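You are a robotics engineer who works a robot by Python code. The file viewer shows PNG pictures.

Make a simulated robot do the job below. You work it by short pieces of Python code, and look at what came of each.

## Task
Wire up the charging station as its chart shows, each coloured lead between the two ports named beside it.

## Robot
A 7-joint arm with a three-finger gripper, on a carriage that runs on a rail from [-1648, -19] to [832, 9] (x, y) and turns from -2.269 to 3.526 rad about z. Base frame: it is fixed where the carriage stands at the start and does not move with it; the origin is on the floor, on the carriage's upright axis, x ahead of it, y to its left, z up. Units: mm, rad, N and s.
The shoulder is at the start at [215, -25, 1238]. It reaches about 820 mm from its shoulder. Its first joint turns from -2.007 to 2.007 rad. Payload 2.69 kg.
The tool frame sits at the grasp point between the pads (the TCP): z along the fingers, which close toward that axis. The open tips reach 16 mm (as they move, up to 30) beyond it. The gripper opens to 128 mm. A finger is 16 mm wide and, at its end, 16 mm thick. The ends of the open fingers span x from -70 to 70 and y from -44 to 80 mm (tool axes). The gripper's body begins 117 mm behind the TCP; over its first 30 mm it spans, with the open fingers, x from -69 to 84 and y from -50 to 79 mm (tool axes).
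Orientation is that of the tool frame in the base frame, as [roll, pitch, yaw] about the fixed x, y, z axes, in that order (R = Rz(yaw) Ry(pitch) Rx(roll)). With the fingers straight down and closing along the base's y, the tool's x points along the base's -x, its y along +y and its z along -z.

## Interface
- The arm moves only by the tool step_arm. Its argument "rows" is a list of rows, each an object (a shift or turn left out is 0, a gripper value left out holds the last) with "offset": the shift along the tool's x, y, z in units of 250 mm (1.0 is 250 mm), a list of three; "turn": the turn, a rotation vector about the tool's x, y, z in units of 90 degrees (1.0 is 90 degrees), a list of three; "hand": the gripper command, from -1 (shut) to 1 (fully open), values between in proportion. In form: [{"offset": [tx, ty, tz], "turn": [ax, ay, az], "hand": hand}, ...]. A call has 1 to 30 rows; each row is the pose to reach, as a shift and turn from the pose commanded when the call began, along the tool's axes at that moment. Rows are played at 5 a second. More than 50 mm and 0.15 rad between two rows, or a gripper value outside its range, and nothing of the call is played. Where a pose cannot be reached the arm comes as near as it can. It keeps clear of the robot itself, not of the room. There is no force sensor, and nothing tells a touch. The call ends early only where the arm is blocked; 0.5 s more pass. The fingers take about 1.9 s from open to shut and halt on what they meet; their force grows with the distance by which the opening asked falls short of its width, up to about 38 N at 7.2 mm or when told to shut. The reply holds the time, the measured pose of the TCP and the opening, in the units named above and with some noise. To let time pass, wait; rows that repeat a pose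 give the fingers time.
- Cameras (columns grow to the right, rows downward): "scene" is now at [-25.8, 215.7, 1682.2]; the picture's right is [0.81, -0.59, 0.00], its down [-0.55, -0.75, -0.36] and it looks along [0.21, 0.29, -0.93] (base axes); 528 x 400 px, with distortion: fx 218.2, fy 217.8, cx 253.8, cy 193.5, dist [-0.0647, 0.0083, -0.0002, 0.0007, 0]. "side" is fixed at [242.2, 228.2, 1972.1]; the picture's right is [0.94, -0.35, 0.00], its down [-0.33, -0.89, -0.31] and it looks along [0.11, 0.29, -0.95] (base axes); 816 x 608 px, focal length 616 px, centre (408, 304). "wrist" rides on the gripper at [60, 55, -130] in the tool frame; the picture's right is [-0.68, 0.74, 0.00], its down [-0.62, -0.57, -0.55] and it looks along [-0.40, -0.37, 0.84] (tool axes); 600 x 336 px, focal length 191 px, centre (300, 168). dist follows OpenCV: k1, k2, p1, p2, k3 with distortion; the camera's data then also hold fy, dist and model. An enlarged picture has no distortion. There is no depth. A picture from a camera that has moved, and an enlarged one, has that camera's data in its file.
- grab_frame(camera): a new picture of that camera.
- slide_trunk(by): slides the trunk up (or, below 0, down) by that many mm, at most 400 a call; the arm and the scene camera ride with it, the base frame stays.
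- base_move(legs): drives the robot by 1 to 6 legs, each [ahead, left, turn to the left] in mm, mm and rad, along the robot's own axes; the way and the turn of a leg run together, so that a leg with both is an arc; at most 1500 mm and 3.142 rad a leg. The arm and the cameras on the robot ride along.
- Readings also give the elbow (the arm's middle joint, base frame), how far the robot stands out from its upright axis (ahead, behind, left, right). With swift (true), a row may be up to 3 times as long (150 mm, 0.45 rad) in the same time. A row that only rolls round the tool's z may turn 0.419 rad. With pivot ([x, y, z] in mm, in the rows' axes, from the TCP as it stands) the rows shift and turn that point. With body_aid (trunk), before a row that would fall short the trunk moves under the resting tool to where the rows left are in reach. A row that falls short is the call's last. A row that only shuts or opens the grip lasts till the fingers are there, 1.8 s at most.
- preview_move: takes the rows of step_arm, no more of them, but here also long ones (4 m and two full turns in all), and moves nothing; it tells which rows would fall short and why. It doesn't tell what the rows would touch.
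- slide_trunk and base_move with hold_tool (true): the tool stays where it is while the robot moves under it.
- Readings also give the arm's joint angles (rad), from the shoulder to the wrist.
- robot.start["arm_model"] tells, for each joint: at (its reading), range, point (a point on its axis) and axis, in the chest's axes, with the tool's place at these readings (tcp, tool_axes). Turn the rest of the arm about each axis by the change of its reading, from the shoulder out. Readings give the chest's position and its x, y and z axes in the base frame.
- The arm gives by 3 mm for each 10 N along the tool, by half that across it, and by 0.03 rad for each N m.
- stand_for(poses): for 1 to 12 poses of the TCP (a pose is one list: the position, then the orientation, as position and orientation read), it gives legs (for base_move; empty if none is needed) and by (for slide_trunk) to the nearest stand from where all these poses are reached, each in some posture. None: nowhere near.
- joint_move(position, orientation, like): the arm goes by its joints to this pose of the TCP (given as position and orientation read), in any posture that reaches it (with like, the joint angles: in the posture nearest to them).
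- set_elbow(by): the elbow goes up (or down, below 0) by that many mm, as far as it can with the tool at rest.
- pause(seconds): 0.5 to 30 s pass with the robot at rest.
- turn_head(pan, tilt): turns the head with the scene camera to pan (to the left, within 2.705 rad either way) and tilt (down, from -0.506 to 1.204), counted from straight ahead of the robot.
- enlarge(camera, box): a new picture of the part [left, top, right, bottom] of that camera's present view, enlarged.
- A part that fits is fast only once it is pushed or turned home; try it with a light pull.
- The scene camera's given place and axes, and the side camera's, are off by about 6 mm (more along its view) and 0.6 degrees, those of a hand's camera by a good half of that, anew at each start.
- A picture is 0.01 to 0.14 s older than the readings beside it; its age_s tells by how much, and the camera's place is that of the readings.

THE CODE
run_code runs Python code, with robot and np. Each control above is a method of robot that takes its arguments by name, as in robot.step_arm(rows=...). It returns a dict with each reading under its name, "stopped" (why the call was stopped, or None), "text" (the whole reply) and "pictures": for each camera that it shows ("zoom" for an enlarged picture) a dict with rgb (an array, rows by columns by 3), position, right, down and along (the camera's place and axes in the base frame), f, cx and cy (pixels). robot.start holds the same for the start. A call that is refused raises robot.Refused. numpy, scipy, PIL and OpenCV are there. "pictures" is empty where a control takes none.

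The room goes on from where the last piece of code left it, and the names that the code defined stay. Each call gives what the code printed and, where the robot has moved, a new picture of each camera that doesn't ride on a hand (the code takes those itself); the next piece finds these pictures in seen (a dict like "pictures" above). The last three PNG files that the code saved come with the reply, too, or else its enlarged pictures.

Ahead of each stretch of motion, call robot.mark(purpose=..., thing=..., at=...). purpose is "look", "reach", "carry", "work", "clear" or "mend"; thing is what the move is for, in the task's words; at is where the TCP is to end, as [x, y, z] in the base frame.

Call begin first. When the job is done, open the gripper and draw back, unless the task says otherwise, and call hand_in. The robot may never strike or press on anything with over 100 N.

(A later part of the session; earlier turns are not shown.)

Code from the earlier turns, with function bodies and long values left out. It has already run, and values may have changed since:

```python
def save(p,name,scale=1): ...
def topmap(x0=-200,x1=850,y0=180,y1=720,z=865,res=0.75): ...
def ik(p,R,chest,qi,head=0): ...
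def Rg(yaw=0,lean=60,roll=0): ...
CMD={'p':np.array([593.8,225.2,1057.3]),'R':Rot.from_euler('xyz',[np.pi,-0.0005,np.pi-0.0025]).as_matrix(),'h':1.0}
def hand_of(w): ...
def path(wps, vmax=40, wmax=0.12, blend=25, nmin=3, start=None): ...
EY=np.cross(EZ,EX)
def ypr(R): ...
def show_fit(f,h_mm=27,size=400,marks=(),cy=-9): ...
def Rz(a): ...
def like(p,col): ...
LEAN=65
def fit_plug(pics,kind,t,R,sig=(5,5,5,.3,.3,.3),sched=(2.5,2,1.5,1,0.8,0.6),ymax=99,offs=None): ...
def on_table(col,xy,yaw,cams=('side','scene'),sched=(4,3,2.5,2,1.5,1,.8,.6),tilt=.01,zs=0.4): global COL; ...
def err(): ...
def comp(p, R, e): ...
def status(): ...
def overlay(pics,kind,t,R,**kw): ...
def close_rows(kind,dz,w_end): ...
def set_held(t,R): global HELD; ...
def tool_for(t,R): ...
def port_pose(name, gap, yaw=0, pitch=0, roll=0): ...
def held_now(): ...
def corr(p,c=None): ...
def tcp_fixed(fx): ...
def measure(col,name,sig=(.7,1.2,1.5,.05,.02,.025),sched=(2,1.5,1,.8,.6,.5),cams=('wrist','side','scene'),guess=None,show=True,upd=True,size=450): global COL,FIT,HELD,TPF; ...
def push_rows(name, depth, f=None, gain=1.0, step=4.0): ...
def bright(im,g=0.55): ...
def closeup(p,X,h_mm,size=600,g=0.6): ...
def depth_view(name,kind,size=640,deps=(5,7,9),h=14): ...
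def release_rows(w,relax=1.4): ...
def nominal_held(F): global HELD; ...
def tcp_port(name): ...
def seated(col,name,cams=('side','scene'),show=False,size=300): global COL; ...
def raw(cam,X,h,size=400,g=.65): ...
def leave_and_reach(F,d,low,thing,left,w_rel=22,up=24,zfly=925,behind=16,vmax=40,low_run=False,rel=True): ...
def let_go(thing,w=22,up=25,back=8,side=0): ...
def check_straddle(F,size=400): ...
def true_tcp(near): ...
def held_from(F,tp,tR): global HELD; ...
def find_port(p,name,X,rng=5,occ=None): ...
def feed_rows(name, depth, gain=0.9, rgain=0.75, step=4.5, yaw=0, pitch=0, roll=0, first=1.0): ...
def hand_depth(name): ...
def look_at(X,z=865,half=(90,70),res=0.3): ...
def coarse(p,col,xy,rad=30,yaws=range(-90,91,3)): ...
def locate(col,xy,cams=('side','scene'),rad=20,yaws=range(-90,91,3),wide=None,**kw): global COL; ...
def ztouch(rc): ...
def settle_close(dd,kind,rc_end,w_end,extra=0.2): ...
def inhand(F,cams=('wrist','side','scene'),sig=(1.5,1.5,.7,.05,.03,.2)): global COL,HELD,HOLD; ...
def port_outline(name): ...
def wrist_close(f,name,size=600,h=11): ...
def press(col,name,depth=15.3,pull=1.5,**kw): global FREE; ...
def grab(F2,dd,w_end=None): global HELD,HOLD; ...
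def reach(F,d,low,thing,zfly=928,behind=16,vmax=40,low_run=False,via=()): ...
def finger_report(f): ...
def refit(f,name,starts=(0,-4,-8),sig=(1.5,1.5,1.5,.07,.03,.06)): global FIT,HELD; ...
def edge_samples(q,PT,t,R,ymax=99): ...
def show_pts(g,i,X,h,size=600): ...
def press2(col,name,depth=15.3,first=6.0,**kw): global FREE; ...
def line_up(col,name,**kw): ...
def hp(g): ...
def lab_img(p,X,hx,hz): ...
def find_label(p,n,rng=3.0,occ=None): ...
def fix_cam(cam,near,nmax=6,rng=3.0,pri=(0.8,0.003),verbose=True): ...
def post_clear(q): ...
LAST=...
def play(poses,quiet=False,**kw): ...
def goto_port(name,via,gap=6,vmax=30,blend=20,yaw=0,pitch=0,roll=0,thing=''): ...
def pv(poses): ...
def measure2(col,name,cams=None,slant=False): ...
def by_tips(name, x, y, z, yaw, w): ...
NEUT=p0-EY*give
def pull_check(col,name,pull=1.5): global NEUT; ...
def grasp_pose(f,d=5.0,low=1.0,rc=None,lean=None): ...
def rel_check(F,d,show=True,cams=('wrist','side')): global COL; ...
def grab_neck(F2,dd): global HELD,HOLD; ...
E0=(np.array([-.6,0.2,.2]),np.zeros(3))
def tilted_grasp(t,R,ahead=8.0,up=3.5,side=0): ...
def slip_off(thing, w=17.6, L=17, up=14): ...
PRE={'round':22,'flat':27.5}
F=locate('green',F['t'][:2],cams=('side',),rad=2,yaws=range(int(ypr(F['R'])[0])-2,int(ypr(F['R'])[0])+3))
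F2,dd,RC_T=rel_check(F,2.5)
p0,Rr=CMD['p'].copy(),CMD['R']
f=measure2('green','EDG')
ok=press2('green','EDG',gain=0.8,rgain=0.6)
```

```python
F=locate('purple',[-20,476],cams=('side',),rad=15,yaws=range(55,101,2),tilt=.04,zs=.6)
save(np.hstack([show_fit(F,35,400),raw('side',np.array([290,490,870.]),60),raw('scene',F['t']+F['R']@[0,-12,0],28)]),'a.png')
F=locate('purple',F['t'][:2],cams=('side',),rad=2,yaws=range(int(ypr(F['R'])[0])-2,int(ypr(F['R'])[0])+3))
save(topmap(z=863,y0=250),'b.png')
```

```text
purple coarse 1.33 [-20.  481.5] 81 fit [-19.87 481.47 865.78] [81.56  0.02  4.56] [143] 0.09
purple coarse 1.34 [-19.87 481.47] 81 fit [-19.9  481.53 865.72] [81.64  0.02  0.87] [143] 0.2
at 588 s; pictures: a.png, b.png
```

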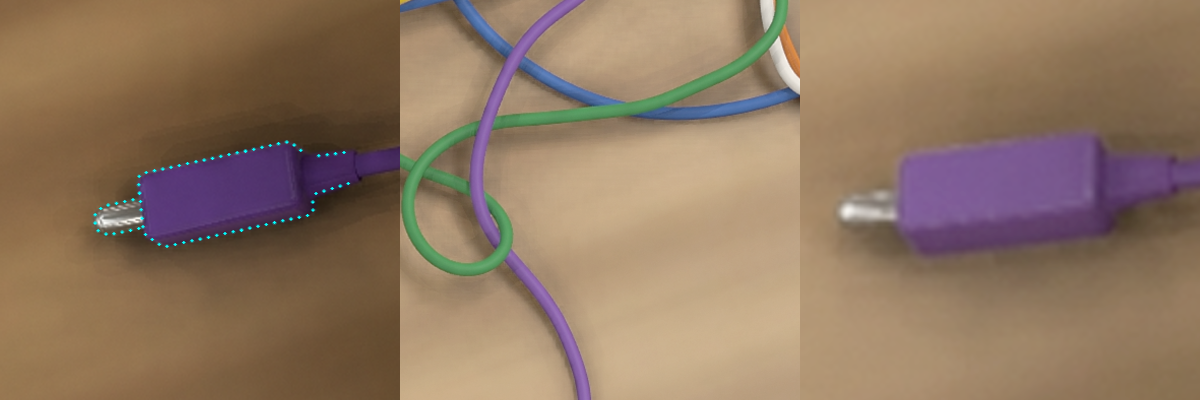

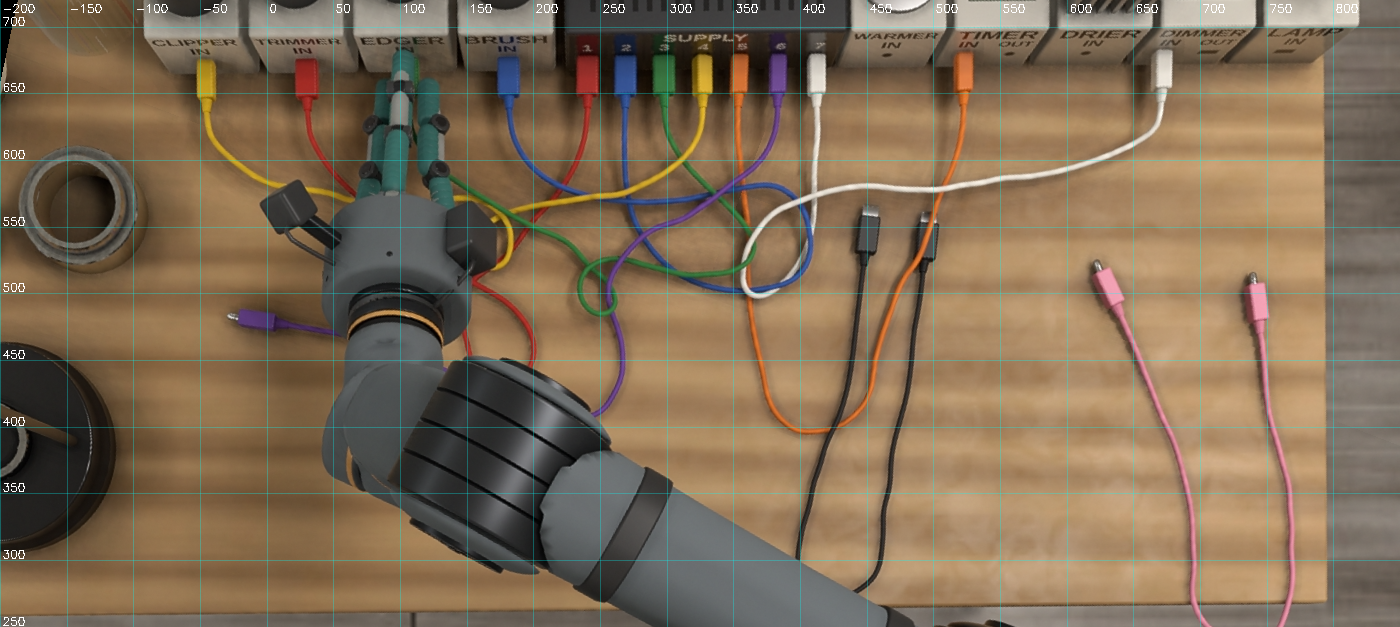

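```python
let_go('green lead, second plug',w=26,up=29,back=12);HOLD=None
PRE['round']=22
r=reach(F,3.0,1.6,'purple lead, second plug',zfly=935,behind=8,vmax=36,low_run=False,via=[(np.array([85,560,958.]),Rg(25,LEAN),hand_of(22))])
F2,dd,RC_T=rel_check(F,3.0)
save(seated('green','EDG',cams=('side',),size=400),'b.png')
```

```text
t 593.3 cmd [ 21.19 475.38 889.31] meas-cmd [-2.29  0.12  1.19] rot(mrad) [ 4.12  0.53 -0.31] grip 23.0 q [ 0.46 -1.46  1.33  1.75 -0.46 -1.29  1.98] chestz 1205.1
plug [-20.11 482.13 865.71] moved [-0.21  0.61 -0.  ] 82.4 [141] 0.05 | shift wanted [ 0.24  1.48 -1.43] hand yaw err 0.8 | tcp-cmd [-0.97 -0.11  0.26]
green EDG front face - port [-0.09  0.05  0.01] ypr [-0.19 -0.04 -0.15] [93] 0.08
at 593 s; pictures: scene, side, a.png, b.png
```

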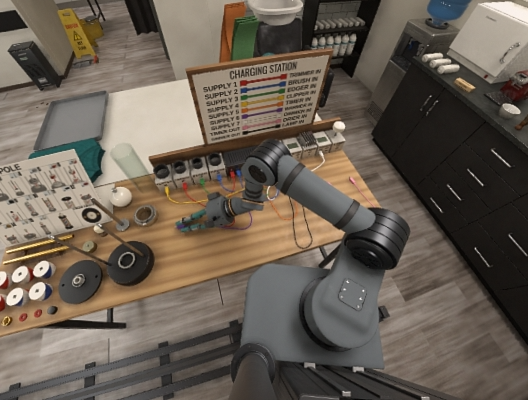

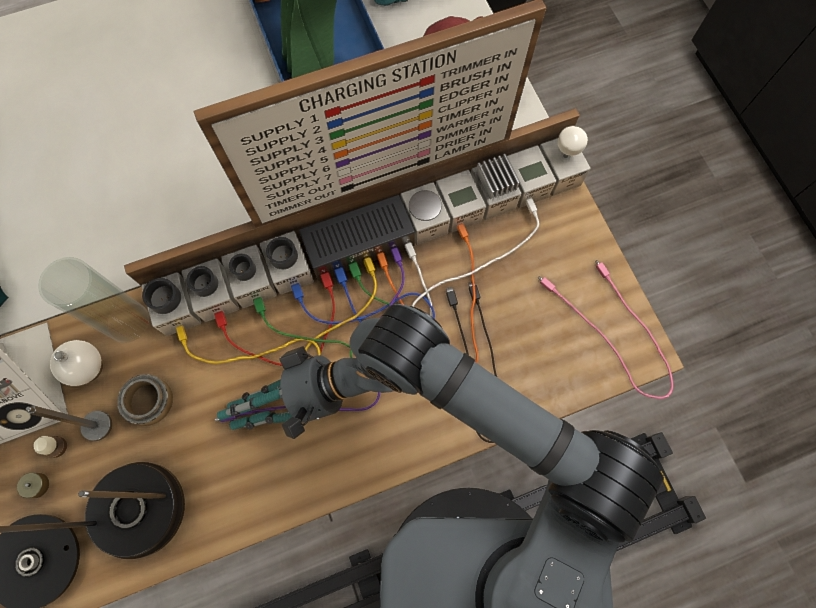

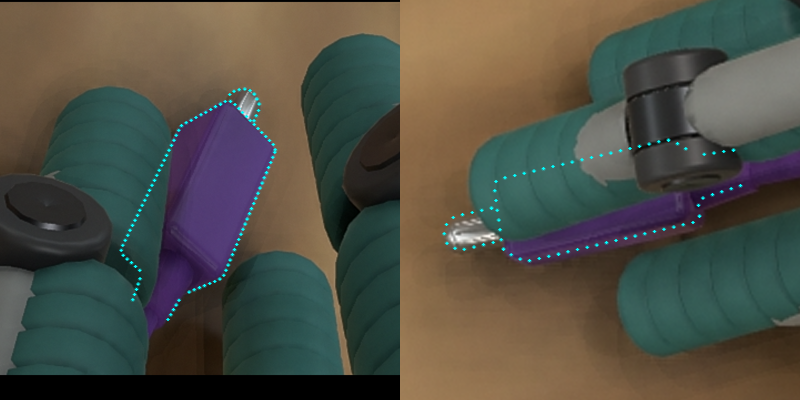

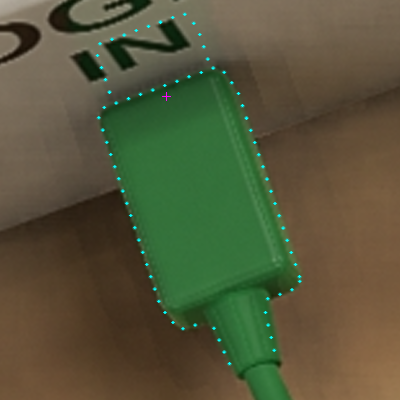

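```python
grab(F2,dd*[.6,.6,1])
print(LAST['grip_width'])
assert 13.5<LAST['grip_width']<15.5
p0,Rr=CMD['p'].copy(),CMD['R']
r=goto_port('WARM',lambda a,b:[(p0+[8,0,40],Rr),(np.array([140,520,975.]),Rg(48,LEAN)),(np.array([380,575,972.]),b),(a-EY*14+[-6,0,20],b)],gap=6.5,blend=20,vmax=34,thing='purple lead, second plug')
print(LAST['grip_width'])
f=measure2('purple','WARM');finger_report(f)
save(topmap(z=863,y0=250),'b.png')
```

```text
t 594.2 cmd [ 21.33 476.26 886.22] meas-cmd [-1.23 -0.56 -0.22] rot(mrad) [2.29 1.82 0.69] grip 14.4 q [ 0.46 -1.45  1.34  1.74 -0.47 -1.29  1.98] chestz 1205.1
held [-0.3  -1.95 46.03]
14.4
t 600.1 cmd [461.01 613.   906.88] meas-cmd [-0.31  0.5   0.42] rot(mrad) [-1.86 -1.02  1.09] grip 14.4 q [ 1.12 -1.64  1.25  2.01  0.57 -1.49  2.02] chestz 1203.7
14.4
wrist fix [ 0.47  0.27  0.66  0.32  1.41 -0.01] [('WARM', 0.94), ('warm*', 0.98), ('s7*', 0.9), ('tin*', 0.85), ('s6*', 0.98), ('TOUT', 0.98), ('tout*', 0.91), ('s5*', 0.97)] res/sigma 0.9
tip-port (x,y,z) [ 0.87 -6.23  0.34] ypr [ 0.13 -0.62  0.26] [84, 38] 0.12 | in hand [-0.45 -0.97 46.21] [ 0.21 -0.57  0.43] | tcp-cmd [ 0.04 -0.08 -0.13]
0 tip-port [ 0.9  -6.21  0.27] ypr [ 0.06 -0.8   0.61] [84, 38] 0.078
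-3 tip-port [ 0.92 -6.16  0.16] ypr [ 0.05 -1.02  0.64] [85, 38] 0.082
in hand [-0.46 -1.   46.25] [ 0.14 -0.75  0.77]
   left finger end from rear face centre [-13.68   9.07   0.76]
   right finger end from rear face centre [12.65  9.01  1.11]
   upper finger end from rear face centre [-0.77 18.41 21.72]
at 607 s; pictures: scene, side, a.png, b.png
```

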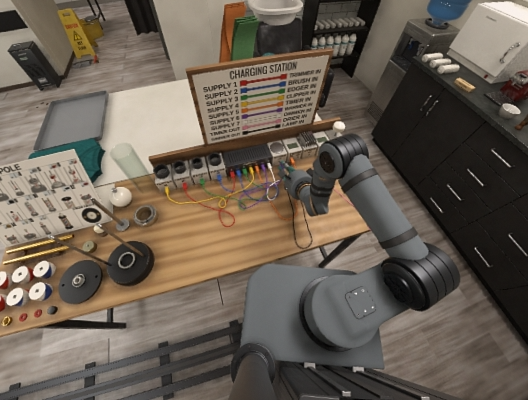

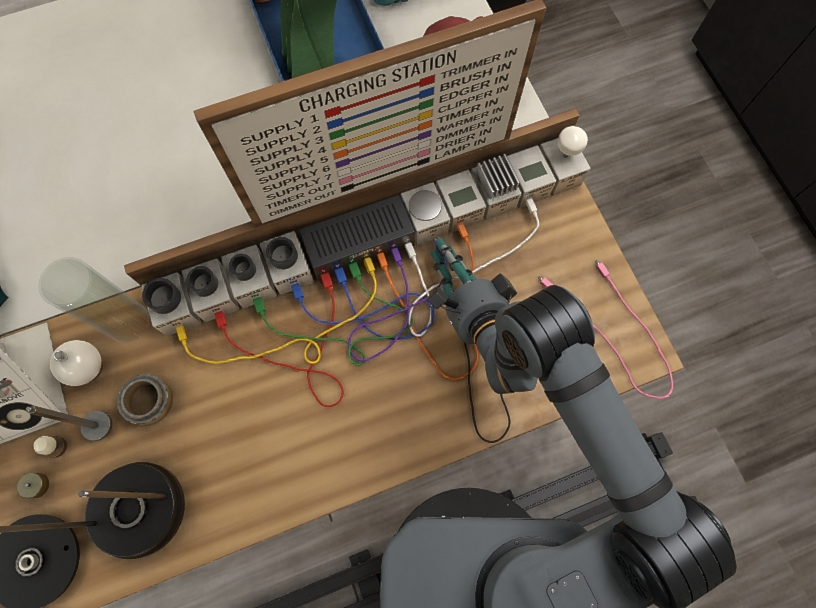

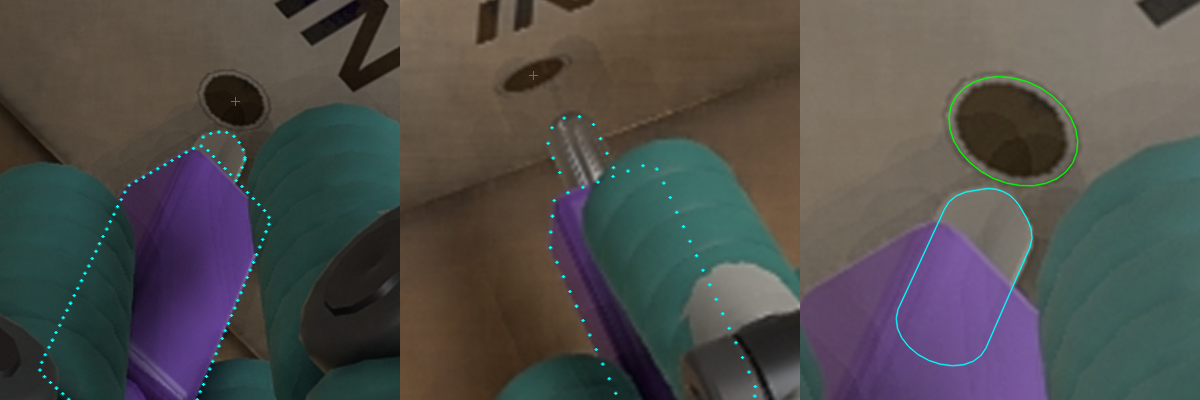

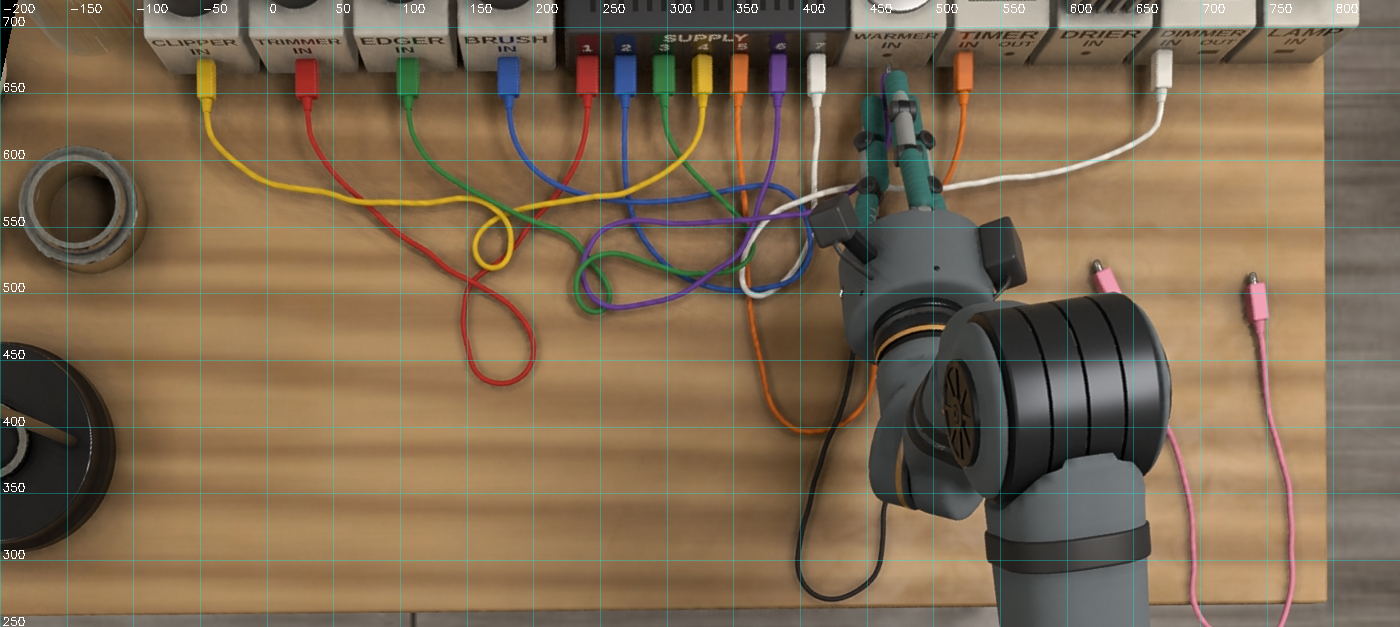

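```python
ok=press2('purple','WARM',gain=0.8,rgain=0.6)
print(ok,LAST['grip_width'])
Fl=locate('pink',[625,515],cams=('side',),rad=12,yaws=range(10,46,2))
Fr=locate('pink',[741,507],cams=('side',),rad=12,yaws=range(-15,26,2))
save(np.hstack([show_fit(Fl,35,400),show_fit(Fr,35,400)]),'b.png')
```

```text
t 607.9 cmd [460.14 625.03 906.24] meas-cmd [-0.34 -2.63  0.16] rot(mrad) [-3.18 -5.03  0.65] grip 14.4 q [ 1.1  -1.62  1.26  1.98  0.56 -1.47  2.  ] chestz 1203.6
   tip by hand pose [-0.24  3.05  0.56] give [ 0.31  2.96 -0.49]
t 611.5 cmd [460.06 634.33 906.24] meas-cmd [-0.86 -6.03 -0.34] rot(mrad) [-8.17 -6.08  0.63] grip 14.4 q [ 1.07 -1.6   1.26  1.96  0.55 -1.44  1.99] chestz 1203.2
   tip by hand pose [-0.33  9.03  0.12] give [ 0.39  6.16 -0.35]
tcp-port [ -0.85 -41.5   20.61] tcp-cmd [-0.34 -6.25  0.23]
tcp-port [ -1.04 -41.85  20.25] tcp-cmd [-0.6   1.06 -0.13]
   tip by hand pose [-0.37  8.82  0.16] give [ 0.66 -1.13 -0.01]
hand followed the pull by 0.21 of 1.5
True 14.4
pink coarse 0.8 [624.5 516. ] 36 fit [623.71 516.07 865.7 ] [27.49 -0.08  0.17] [69] 0.16
pink coarse 1.06 [739.5 506. ] 7 fit [738.7  506.   865.71] [ 8.39 -0.14  0.56] [125] 0.26
at 629 s; pictures: scene, side, a.png, b.png
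```

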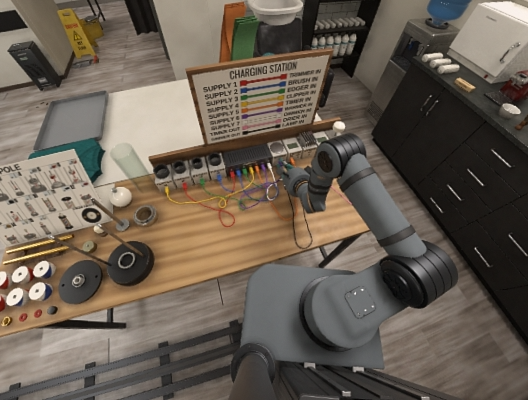

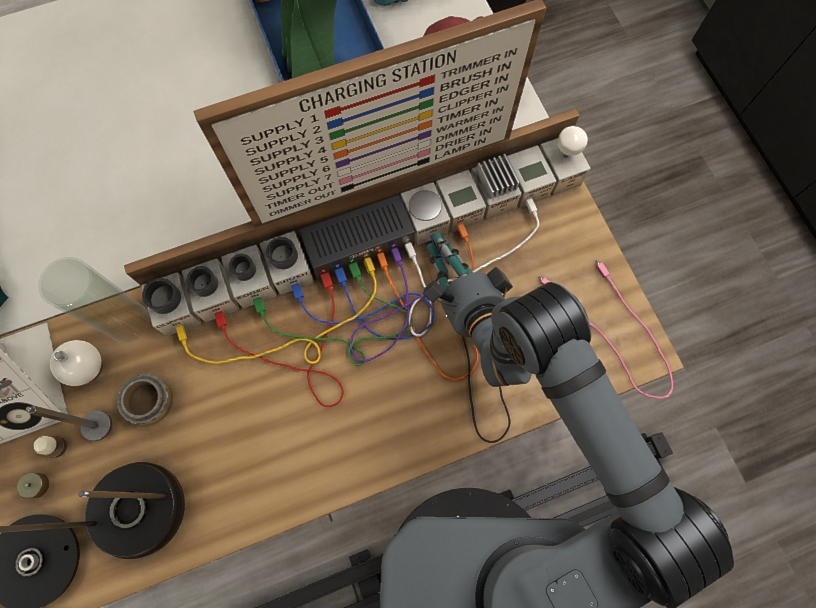

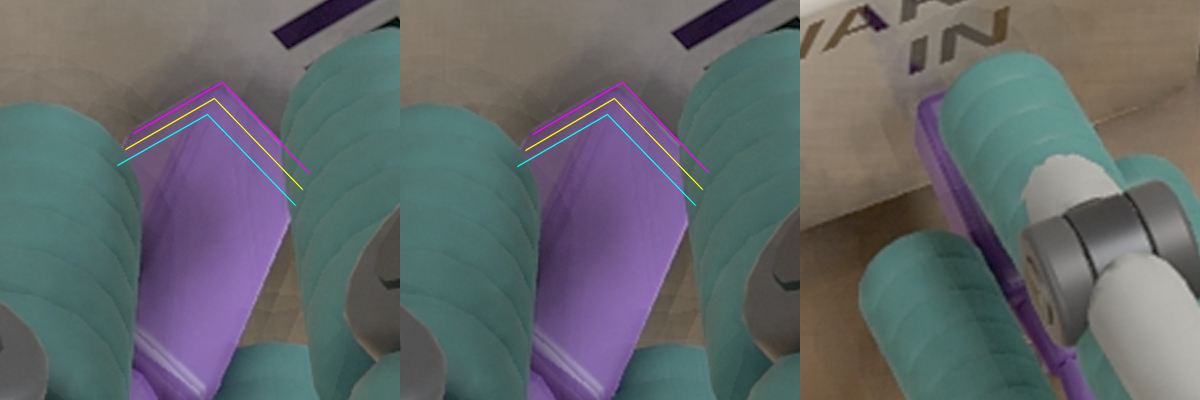

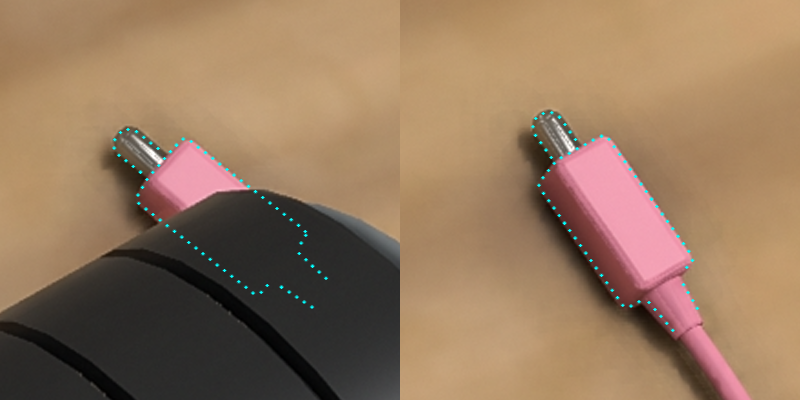

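```python
let_go('purple lead, second plug',w=21,up=29,back=12);HOLD=None
F=Fl
r=reach(F,3.0,1.6,'pink lead, first plug',zfly=930,behind=8,vmax=36,low_run=False,via=[(np.array([520,575,945.]),Rg(10,LEAN),hand_of(22))])
F2,dd,RC_T=rel_check(F,3.0)
save(seated('purple','WARM',cams=('side',),size=400),'b.png')
```

```text
t 633.5 cmd [643.2  479.56 889.31] meas-cmd [-0.    0.34  0.19] rot(mrad) [ 2.38 -2.14 -3.2 ] grip 21.8 q [ 1.34 -0.85  1.33  1.76 -0.99 -1.33  2.  ] chestz 1203.1
plug [623.67 516.73 865.7 ] moved [-0.04  0.66  0.  ] 26.3 [131] 0.12 | shift wanted [-0.73  0.88 -1.95] hand yaw err -1.0 | tcp-cmd [-0.67 -0.4   0.51]
purple WARM front face - port [-0.01 -0.31 -0.  ] ypr [-0.42  0.06  7.37] [83] 0.08
at 634 s; pictures: scene, side, a.png, b.png
```

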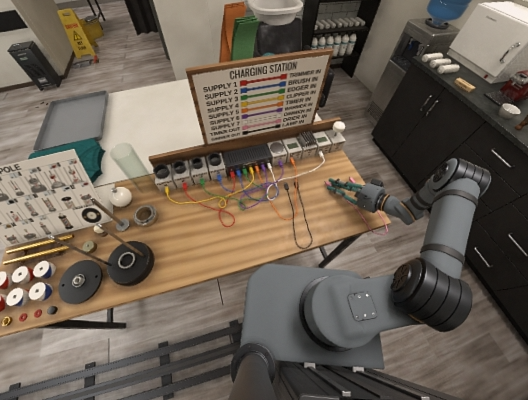

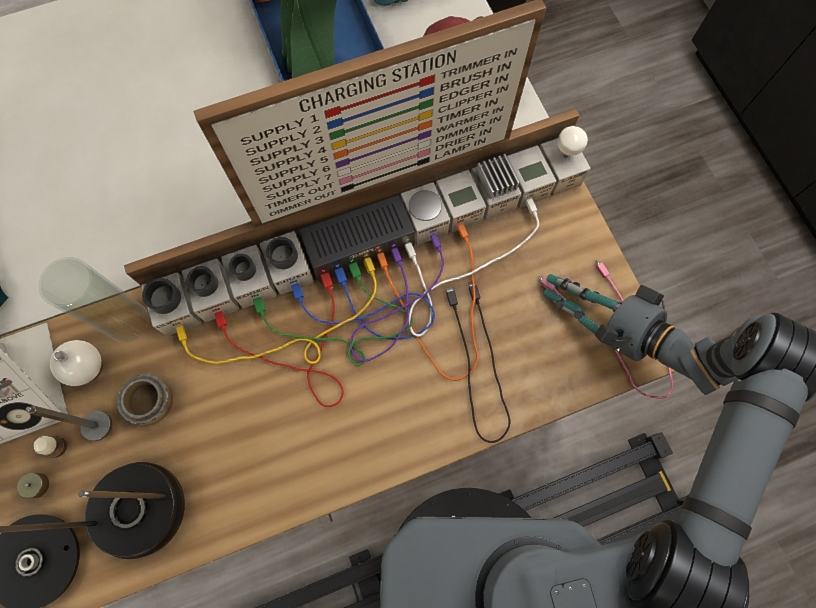

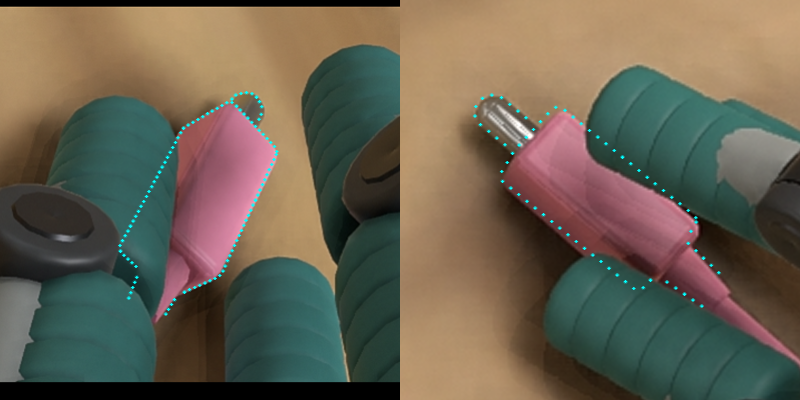

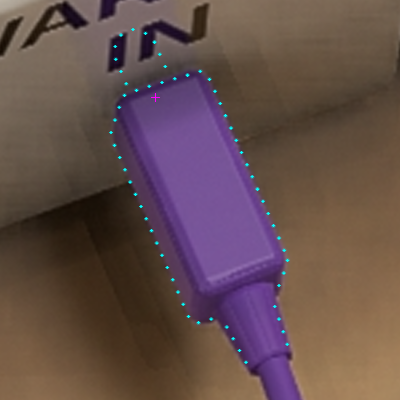

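```python
grab(F2,dd*[.6,.6,.85])
print(LAST['grip_width'])
assert 13.5<LAST['grip_width']<15.5
p0,Rr=CMD['p'].copy(),CMD['R']
r=goto_port('TOUT',lambda a,b:[(p0+[-6,10,36],Rr),(np.array([570,565,938.]),Rg(5,LEAN)),(a-EY*12+[0,0,12],b)],gap=6.5,blend=20,vmax=32,thing='pink lead, first plug')
print(LAST['grip_width'])
f=measure2('pink','TOUT');finger_report(f)
```

```text
t 634.2 cmd [642.77 480.09 886.27] meas-cmd [ 1.13 -0.59  0.23] rot(mrad) [ 3.7  -0.33 -1.2 ] grip 15.0 q [ 1.34 -0.85  1.34  1.75 -0.99 -1.33  1.99] chestz 1203.1
held [-0.3  -2.11 46.56]
15.0
t 637.6 cmd [550.97 613.49 907.27] meas-cmd [-0.47  1.21  0.13] rot(mrad) [0.12 1.   0.09] grip 14.3 q [ 1.15 -1.38  1.25  1.98  0.26 -1.45  1.97] chestz 1203.0
14.3
wrist fix [-1.41 -0.87 -0.9  -0.73  1.18 -0.49] [('TOUT', 0.94), ('tout*', 0.9), ('tin*', 0.95), ('dri*', 0.85), ('warm*', 0.97), ('din*', 0.98), ('dout*', 0.96), ('lamp*', 0.8)] res/sigma 1.6
tip-port (x,y,z) [ 0.63 -7.02  0.58] ypr [-0.65 -0.71  0.74] [85, 38] 0.15 | in hand [-0.81 -1.58 45.71] [-0.57 -0.72  0.76] | tcp-cmd [-0.64  0.23  0.05]
0 tip-port [ 0.67 -7.07  0.59] ypr [-0.84 -0.79  1.33] [85, 37] 0.114
-3 tip-port [ 0.7  -7.04  0.48] ypr [-0.93 -1.12  1.31] [85, 38] 0.125
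in hand [-0.81 -1.58 45.65] [-0.75 -0.79  1.35]
   left finger end from rear face centre [-13.73   9.65   0.91]
   right finger end from rear face centre [12.5   9.99  1.53]
   upper finger end from rear face centre [-1.23 19.14 21.94]
at 642 s; pictures: scene, side, a.png
```

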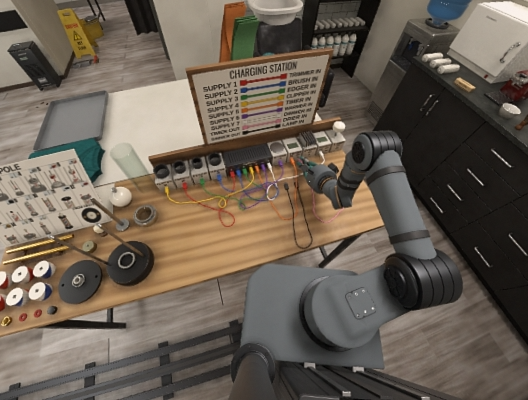

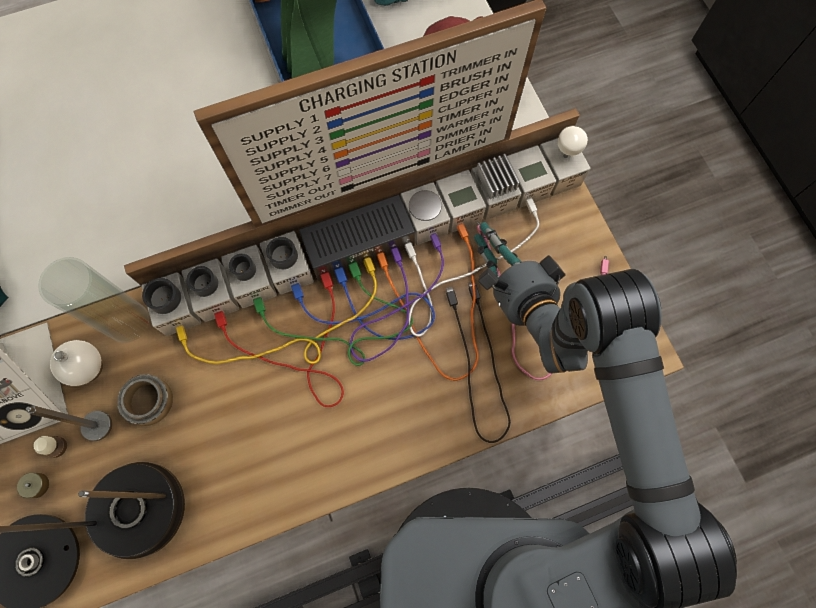

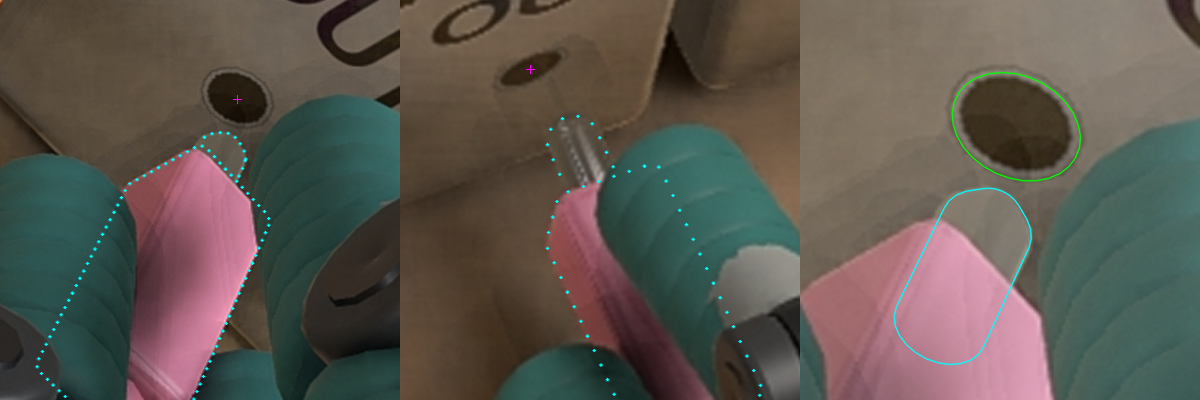

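```python
ok=press2('pink','TOUT',gain=0.8,rgain=0.6)
print(ok,LAST['grip_width'])
Fr=locate('pink',[750,508],cams=('side',),rad=20,yaws=range(-50,26,2))
save(np.hstack([show_fit(Fr,35,400),raw('side',Fr['t'],70),raw('scene',Fr['t'],70)]),'b.png')
```

```text
t 642.8 cmd [550.76 626.38 906.39] meas-cmd [-1.96 -2.98  0.51] rot(mrad) [-3.97 -2.04  1.25] grip 14.3 q [ 1.13 -1.35  1.26  1.95  0.23 -1.42  1.96] chestz 1202.8
   tip by hand pose [ 0.12  2.88 -0.15] give [-0.08  3.05  0.09]
t 646.1 cmd [550.67 635.68 906.39] meas-cmd [ 0.43 -6.28 -0.39] rot(mrad) [-7.99 -1.12  1.25] grip 14.3 q [ 1.11 -1.33  1.26  1.93  0.22 -1.39  1.96] chestz 1203.1
   tip by hand pose [ 0.06  8.63 -0.15] give [-0.07  6.48 -0.2 ]
tcp-port [ -0.42 -41.04  20.77] tcp-cmd [-0.56 -6.22  0.26]
tcp-port [ -0.55 -41.29  20.32] tcp-cmd [-0.77  1.5  -0.19]
   tip by hand pose [ 0.03  8.61 -0.09] give [ 0.12 -1.26  0.26]
hand followed the pull by 0.02 of 1.5
True 14.3
pink coarse 0.9 [759. 510.] -40 fit [756.8  508.92 865.69] [-36.55  -0.23   0.08] [84] 0.19
at 658 s; pictures: scene, side, a.png, b.png
```

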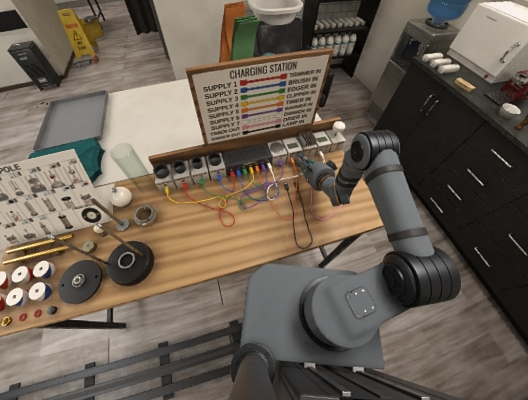

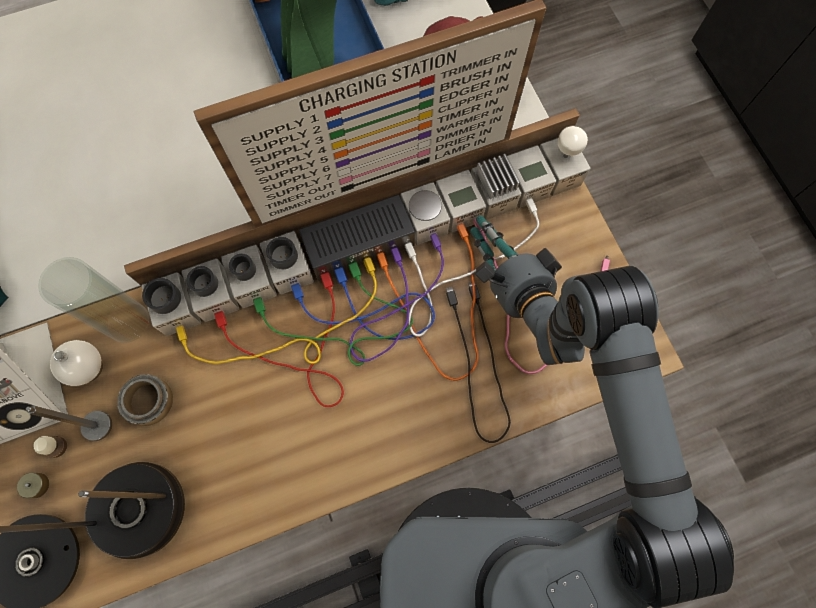

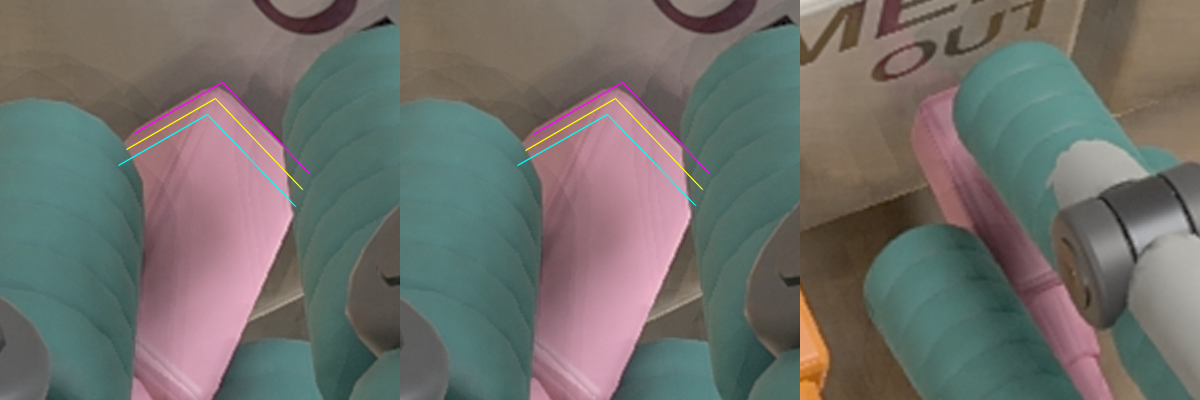

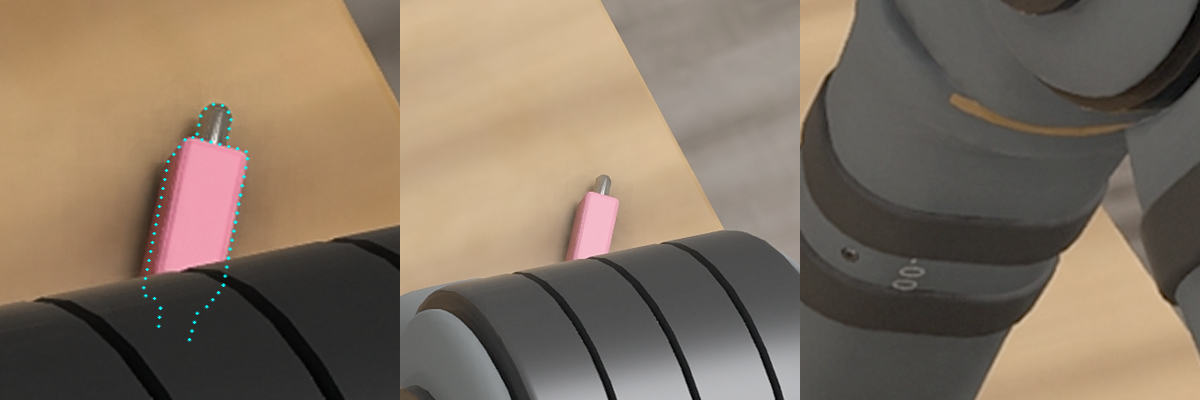

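```python
COL='pink'
F=fit_plug(Fr['pics'],'round',Fr['t']-[0.5,0,0],Rz(-39),sig=(3,3,.2,.01,.01,.15),sched=(2,1.5,1,.8,.6));F['col']='pink'
print(F['t'],ypr(F['R']),F['n'],F['err']);save(show_fit(F,30,450),'a.png')
gp,gR=grasp_pose(F,3,1.6,rc=19);a,b=comp(gp,gR,E0);bk=-F['R'][:,1]*[1,1,0];h=hand_of(22)
st=(NEUT+[0,-12,29],CMD['R'],h)
pp=path([(np.array([620,570,945.]),Rg(-10,LEAN),h),(np.r_[(a+bk*18)[:2],922],b,h),(a+bk*4+[0,0,12],b,h),(a,b,h),(a+[0,0,40],b,h),(np.array([620,580,940.]),Rg(0,LEAN),h),(np.array([606,615,907.]),Rg(0,LEAN),h)],vmax=36,blend=12,start=st)
print(len(pp),pv(pp))
q=np.array(LAST['joint angles']);ch=np.array(LAST['chest position'])
for p,R,h_ in pp[::2]+pp[-1:]:
    q,e=ik(p,R,ch,q,1.196);print(p.round(),q.round(2),round(post_clear(q)),np.round(e,1))
```

```text
[756.89 508.85 865.7 ] [-39.3   -0.24   0.52] [89] 0.23552486528267563
19 every row is in reach
[556. 614. 936.] [ 1.17 -1.38  1.16  2.04  0.24 -1.42  1.97] 351 0.0
[595. 587. 941.] [ 1.24 -1.41  1.13  2.11  0.32 -1.46  1.98] 349 0.0
[647. 542. 939.] [ 1.35 -1.49  1.14  2.17  0.53 -1.55  2.04] 345 0.0
[693. 492. 928.] [ 1.45 -1.6   1.18  2.19  0.78 -1.62  2.13] 340 0.0
[730. 475. 897.] [ 1.45 -1.57  1.29  2.09  0.88 -1.61  2.15] 340 0.0
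[719. 489. 931.] [ 1.44 -1.55  1.17  2.17  0.78 -1.57  2.1 ] 341 0.0
[680. 525. 934.] [ 1.4  -1.46  1.15  2.16  0.51 -1.55  2.04] 343 0.0
[641. 560. 938.] [ 1.33 -1.35  1.14  2.1   0.2  -1.46  1.97] 345 0.0
[613. 598. 923.] [ 1.24 -1.27  1.2   1.97  0.05 -1.37  1.95] 349 0.0
[606. 615. 907.] [ 1.2  -1.26  1.26  1.9   0.07 -1.35  1.95] 350 0.0
[606. 615. 907.] [ 1.2  -1.26  1.26  1.9   0.07 -1.35  1.95] 350 0.0
at 660 s; pictures: scene, side, a.png
```

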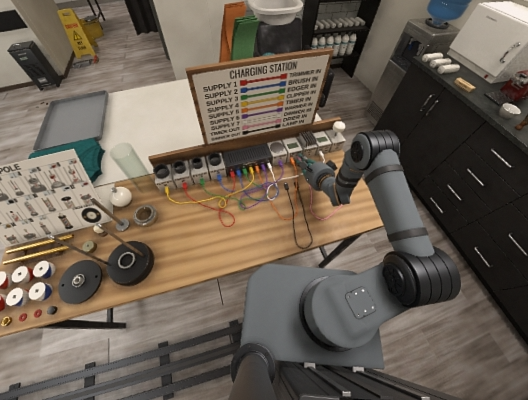

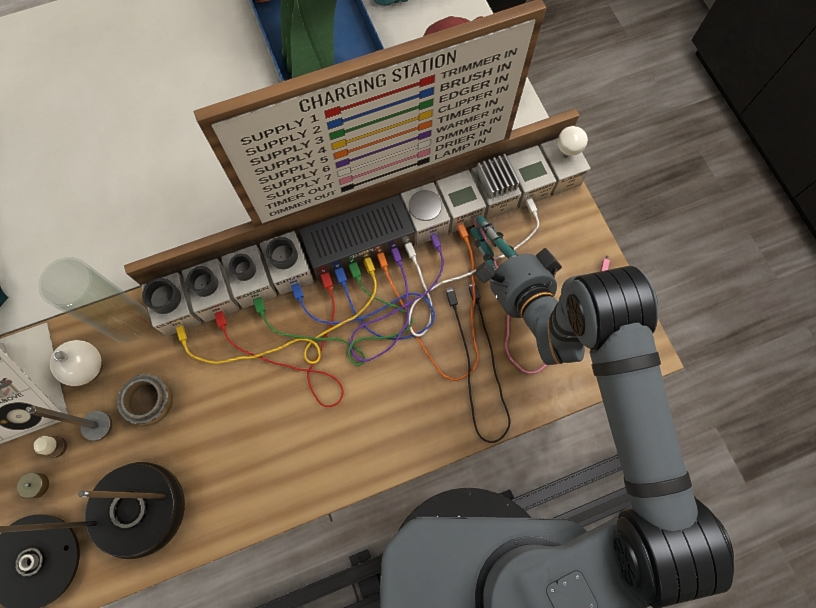

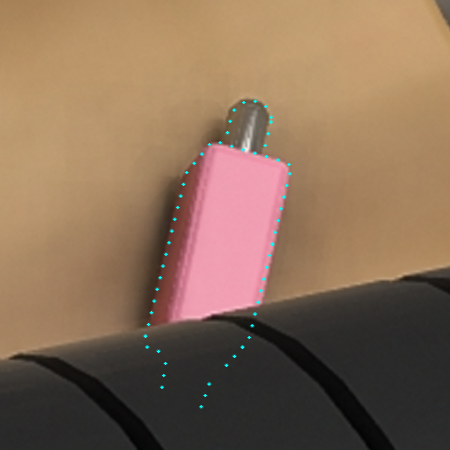

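```python
let_go('pink lead, first plug',w=21,up=29,back=12);HOLD=None
PRE['round']=23
r=reach(F,3.0,1.6,'pink lead, second plug',zfly=930,behind=8,vmax=36,low_run=False,via=[(np.array([620,570,945.]),Rg(-10,LEAN),hand_of(23))])
F2,dd,RC_T=rel_check(F,3.0)
save(seated('pink','TOUT',cams=('side',),size=400),'b.png')
```

```text
t 664.6 cmd [731.57 476.98 889.53] meas-cmd [-0.77 -0.18 -1.03] rot(mrad) [-0.82  1.96  0.32] grip 22.5 q [ 1.45 -1.57  1.31  2.06  0.88 -1.6   2.15] chestz 1203.5
plug [758.11 509.15 865.7 ] moved [ 1.23  0.3  -0.  ] -37.3 [137] 0.08 | shift wanted [ 1.96  0.16 -0.91] hand yaw err 2.1 | tcp-cmd [-0.22 -0.54 -0.6 ]
pink TOUT front face - port [ 0.08 -0.78  0.02] ypr [ 0.27 -0.1   8.63] [82] 0.07
at 665 s; pictures: scene, side, a.png, b.png
```

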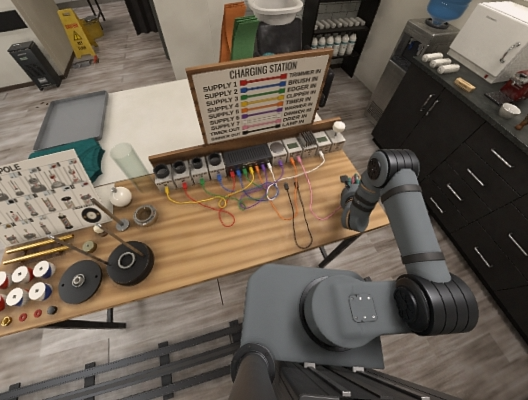

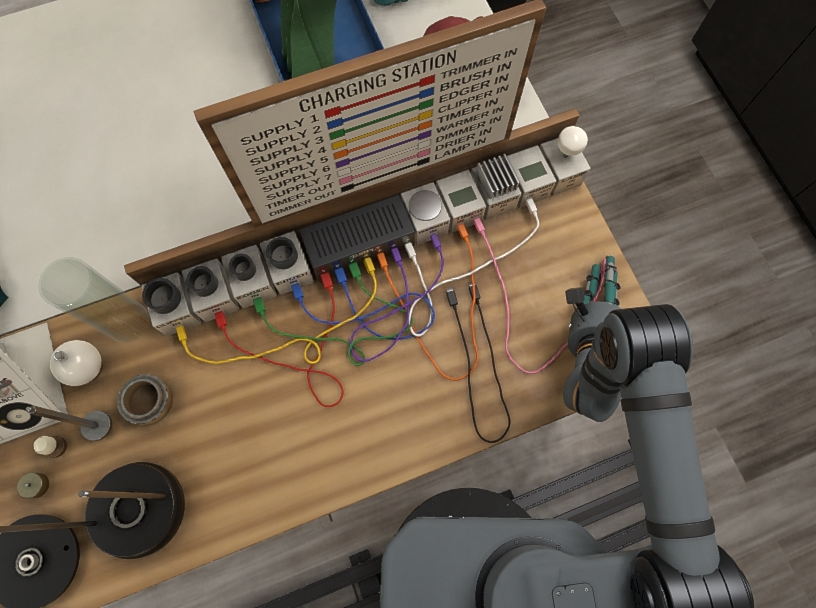

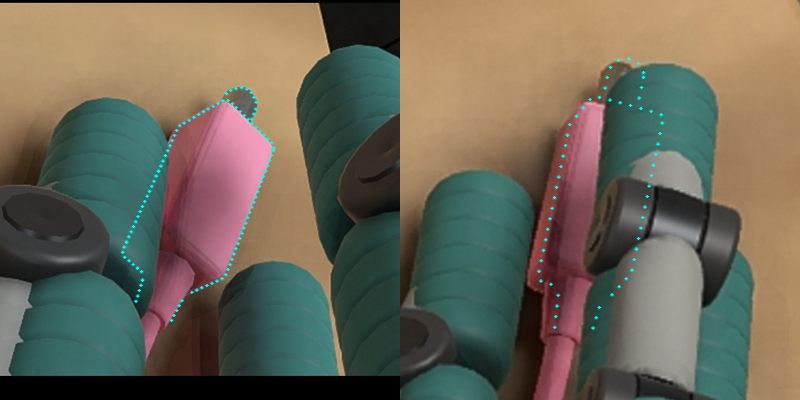

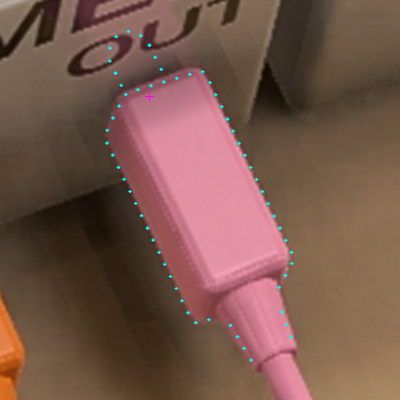

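```python
grab(F2,dd*[.6,.6,.8])
print(LAST['grip_width'])
assert 13.5<LAST['grip_width']<15.5
p0,Rr=CMD['p'].copy(),CMD['R']
r=goto_port('DRI',lambda a,b:[(p0+[-6,8,36],Rr),(np.array([635,570,940.]),Rg(-5,LEAN)),(a-EY*12+[0,0,12],b)],gap=6.5,blend=20,vmax=32,thing='pink lead, second plug')
print(LAST['grip_width'])
f=measure2('pink','DRI');finger_report(f)
```

```text
t 665.4 cmd [732.74 477.07 887.27] meas-cmd [-0.94  0.33  1.13] rot(mrad) [-0.04  1.33  0.32] grip 14.1 q [ 1.45 -1.56  1.32  2.05  0.87 -1.6   2.14] chestz 1202.3
held [-0.3  -1.86 46.59]
14.1
t 669.3 cmd [606.98 613.87 907.07] meas-cmd [-1.68  0.43  0.03] rot(mrad) [ 4.14 -1.97 -5.9 ] grip 14.1 q [ 1.2  -1.25  1.26  1.89  0.06 -1.36  1.95] chestz 1202.3
14.1
wrist fix [-0.21 -0.15  0.82  0.23  4.01  1.3 ] [('DRI', 0.94), ('dri*', 0.96), ('din*', 0.87), ('tout*', 0.91), ('tin*', 0.95), ('DOUT', 0.98), ('dout*', 0.98), ('lamp*', 0.82)] res/sigma 1.3
tip-port (x,y,z) [ 0.01 -7.63  0.18] ypr [ 0.49 -0.15  0.68] [90, 40] 0.13 | in hand [-0.61 -2.19 46.63] [ 0.63 -0.46  0.64] | tcp-cmd [-0.91 -0.95  0.49]
0 tip-port [ 0.02 -7.61  0.15] ypr [ 0.55 -0.11  1.19] [88, 40] 0.116
-3 tip-port [ 0.07 -7.55  0.02] ypr [ 0.49 -0.37  1.24] [88, 40] 0.121
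in hand [-0.64 -2.21 46.67] [ 0.69 -0.42  1.15]
   left finger end from rear face centre [-13.93   9.36   2.11]
   right finger end from rear face centre [12.13  9.05  2.63]
   upper finger end from rear face centre [-1.2  18.59 22.9 ]
at 673 s; pictures: scene, side, a.png
```

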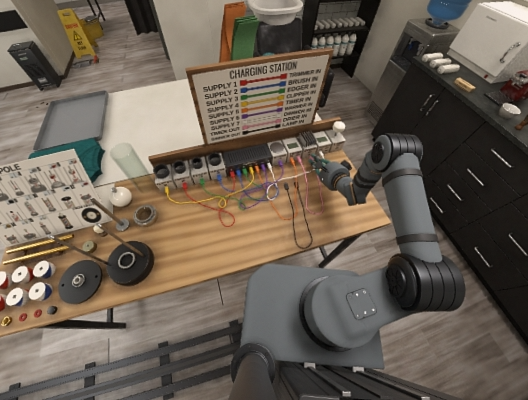

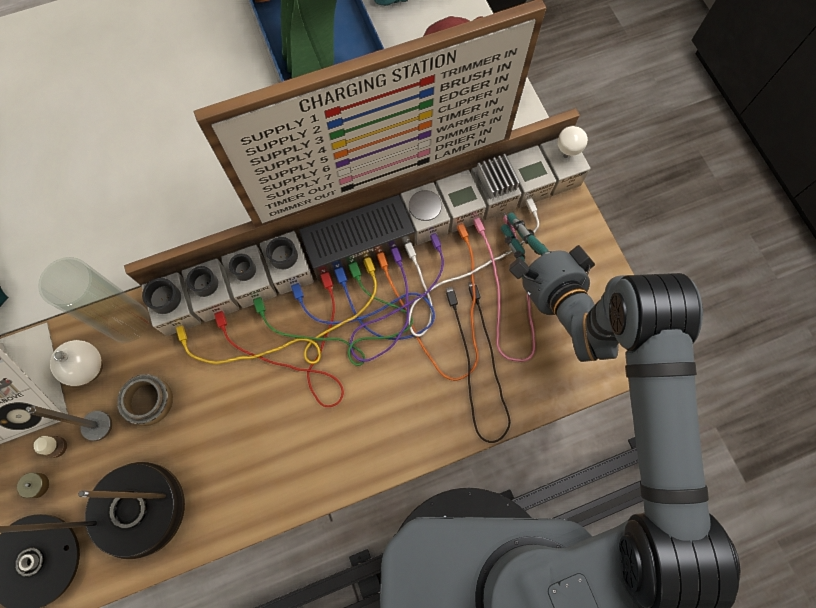

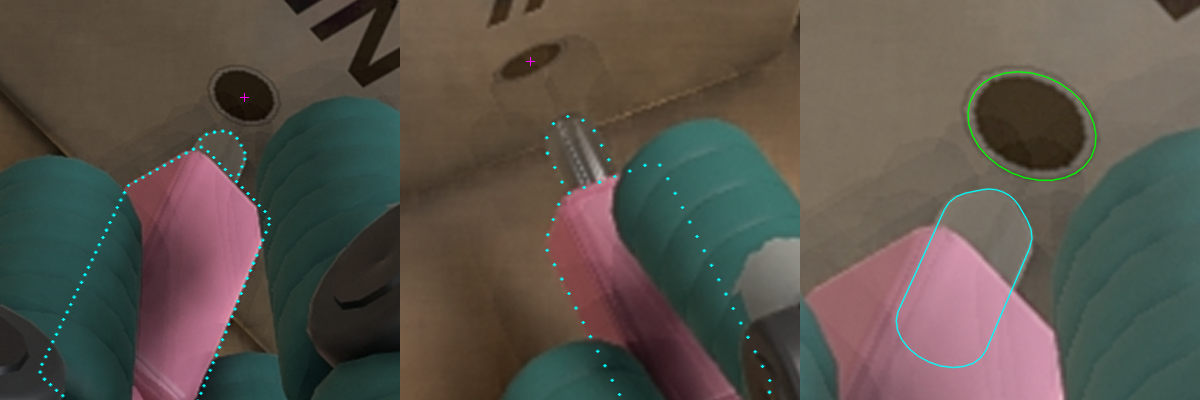

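```python
ok=press2('pink','DRI',gain=0.8,rgain=0.6)
print(ok,LAST['grip_width'])
Fl=locate('black',[451,555],cams=('side','scene'),rad=10,yaws=range(-20,16,2))
Fr=locate('black',[496,551],cams=('side','scene'),rad=10,yaws=range(-20,16,2))
save(np.vstack([show_fit(Fl,40,500),show_fit(Fr,40,500)]),'b.png')
save(topmap(x0=300,x1=820,y0=250,y1=700,z=866,res=0.45),'c.png')
```

```text
t 674.3 cmd [606.55 627.46 906.88] meas-cmd [-0.95 -3.86 -0.68] rot(mrad) [-1.07 -1.01  1.8 ] grip 14.1 q [ 1.17 -1.23  1.26  1.86  0.05 -1.32  1.95] chestz 1203.7
   tip by hand pose [-0.85  2.95 -0.86] give [0.58 2.93 0.59]
t 677.4 cmd [606.46 636.76 906.88] meas-cmd [-2.06 -6.26  0.02] rot(mrad) [-6.08 -0.04  2.8 ] grip 14.1 q [ 1.15 -1.22  1.26  1.84  0.04 -1.29  1.94] chestz 1203.1
   tip by hand pose [-0.63  8.79 -1.02] give [0.36 6.24 0.41]
tcp-port [ -1.35 -41.41  21.08] tcp-cmd [-1.27 -7.17  0.08]
tcp-port [ -1.36 -41.78  20.67] tcp-cmd [-1.36  0.2  -0.32]
   tip by hand pose [-0.64  8.67 -0.78] give [ 0.46 -1.11  0.79]
hand followed the pull by 0.11 of 1.5
True 14.1
black coarse 0.99 [451.5 555. ] -8 fit [451.51 556.54 864.47] [-7.42 -0.02 -0.36] [117, 47] 0.15
black coarse 0.75 [495.5 551.5] -6 fit [495.42 552.   864.46] [-6.96 -0.02 -0.35] [108, 39] 0.23
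at 696 s; pictures: scene, side, a.png, b.png, c.png
```

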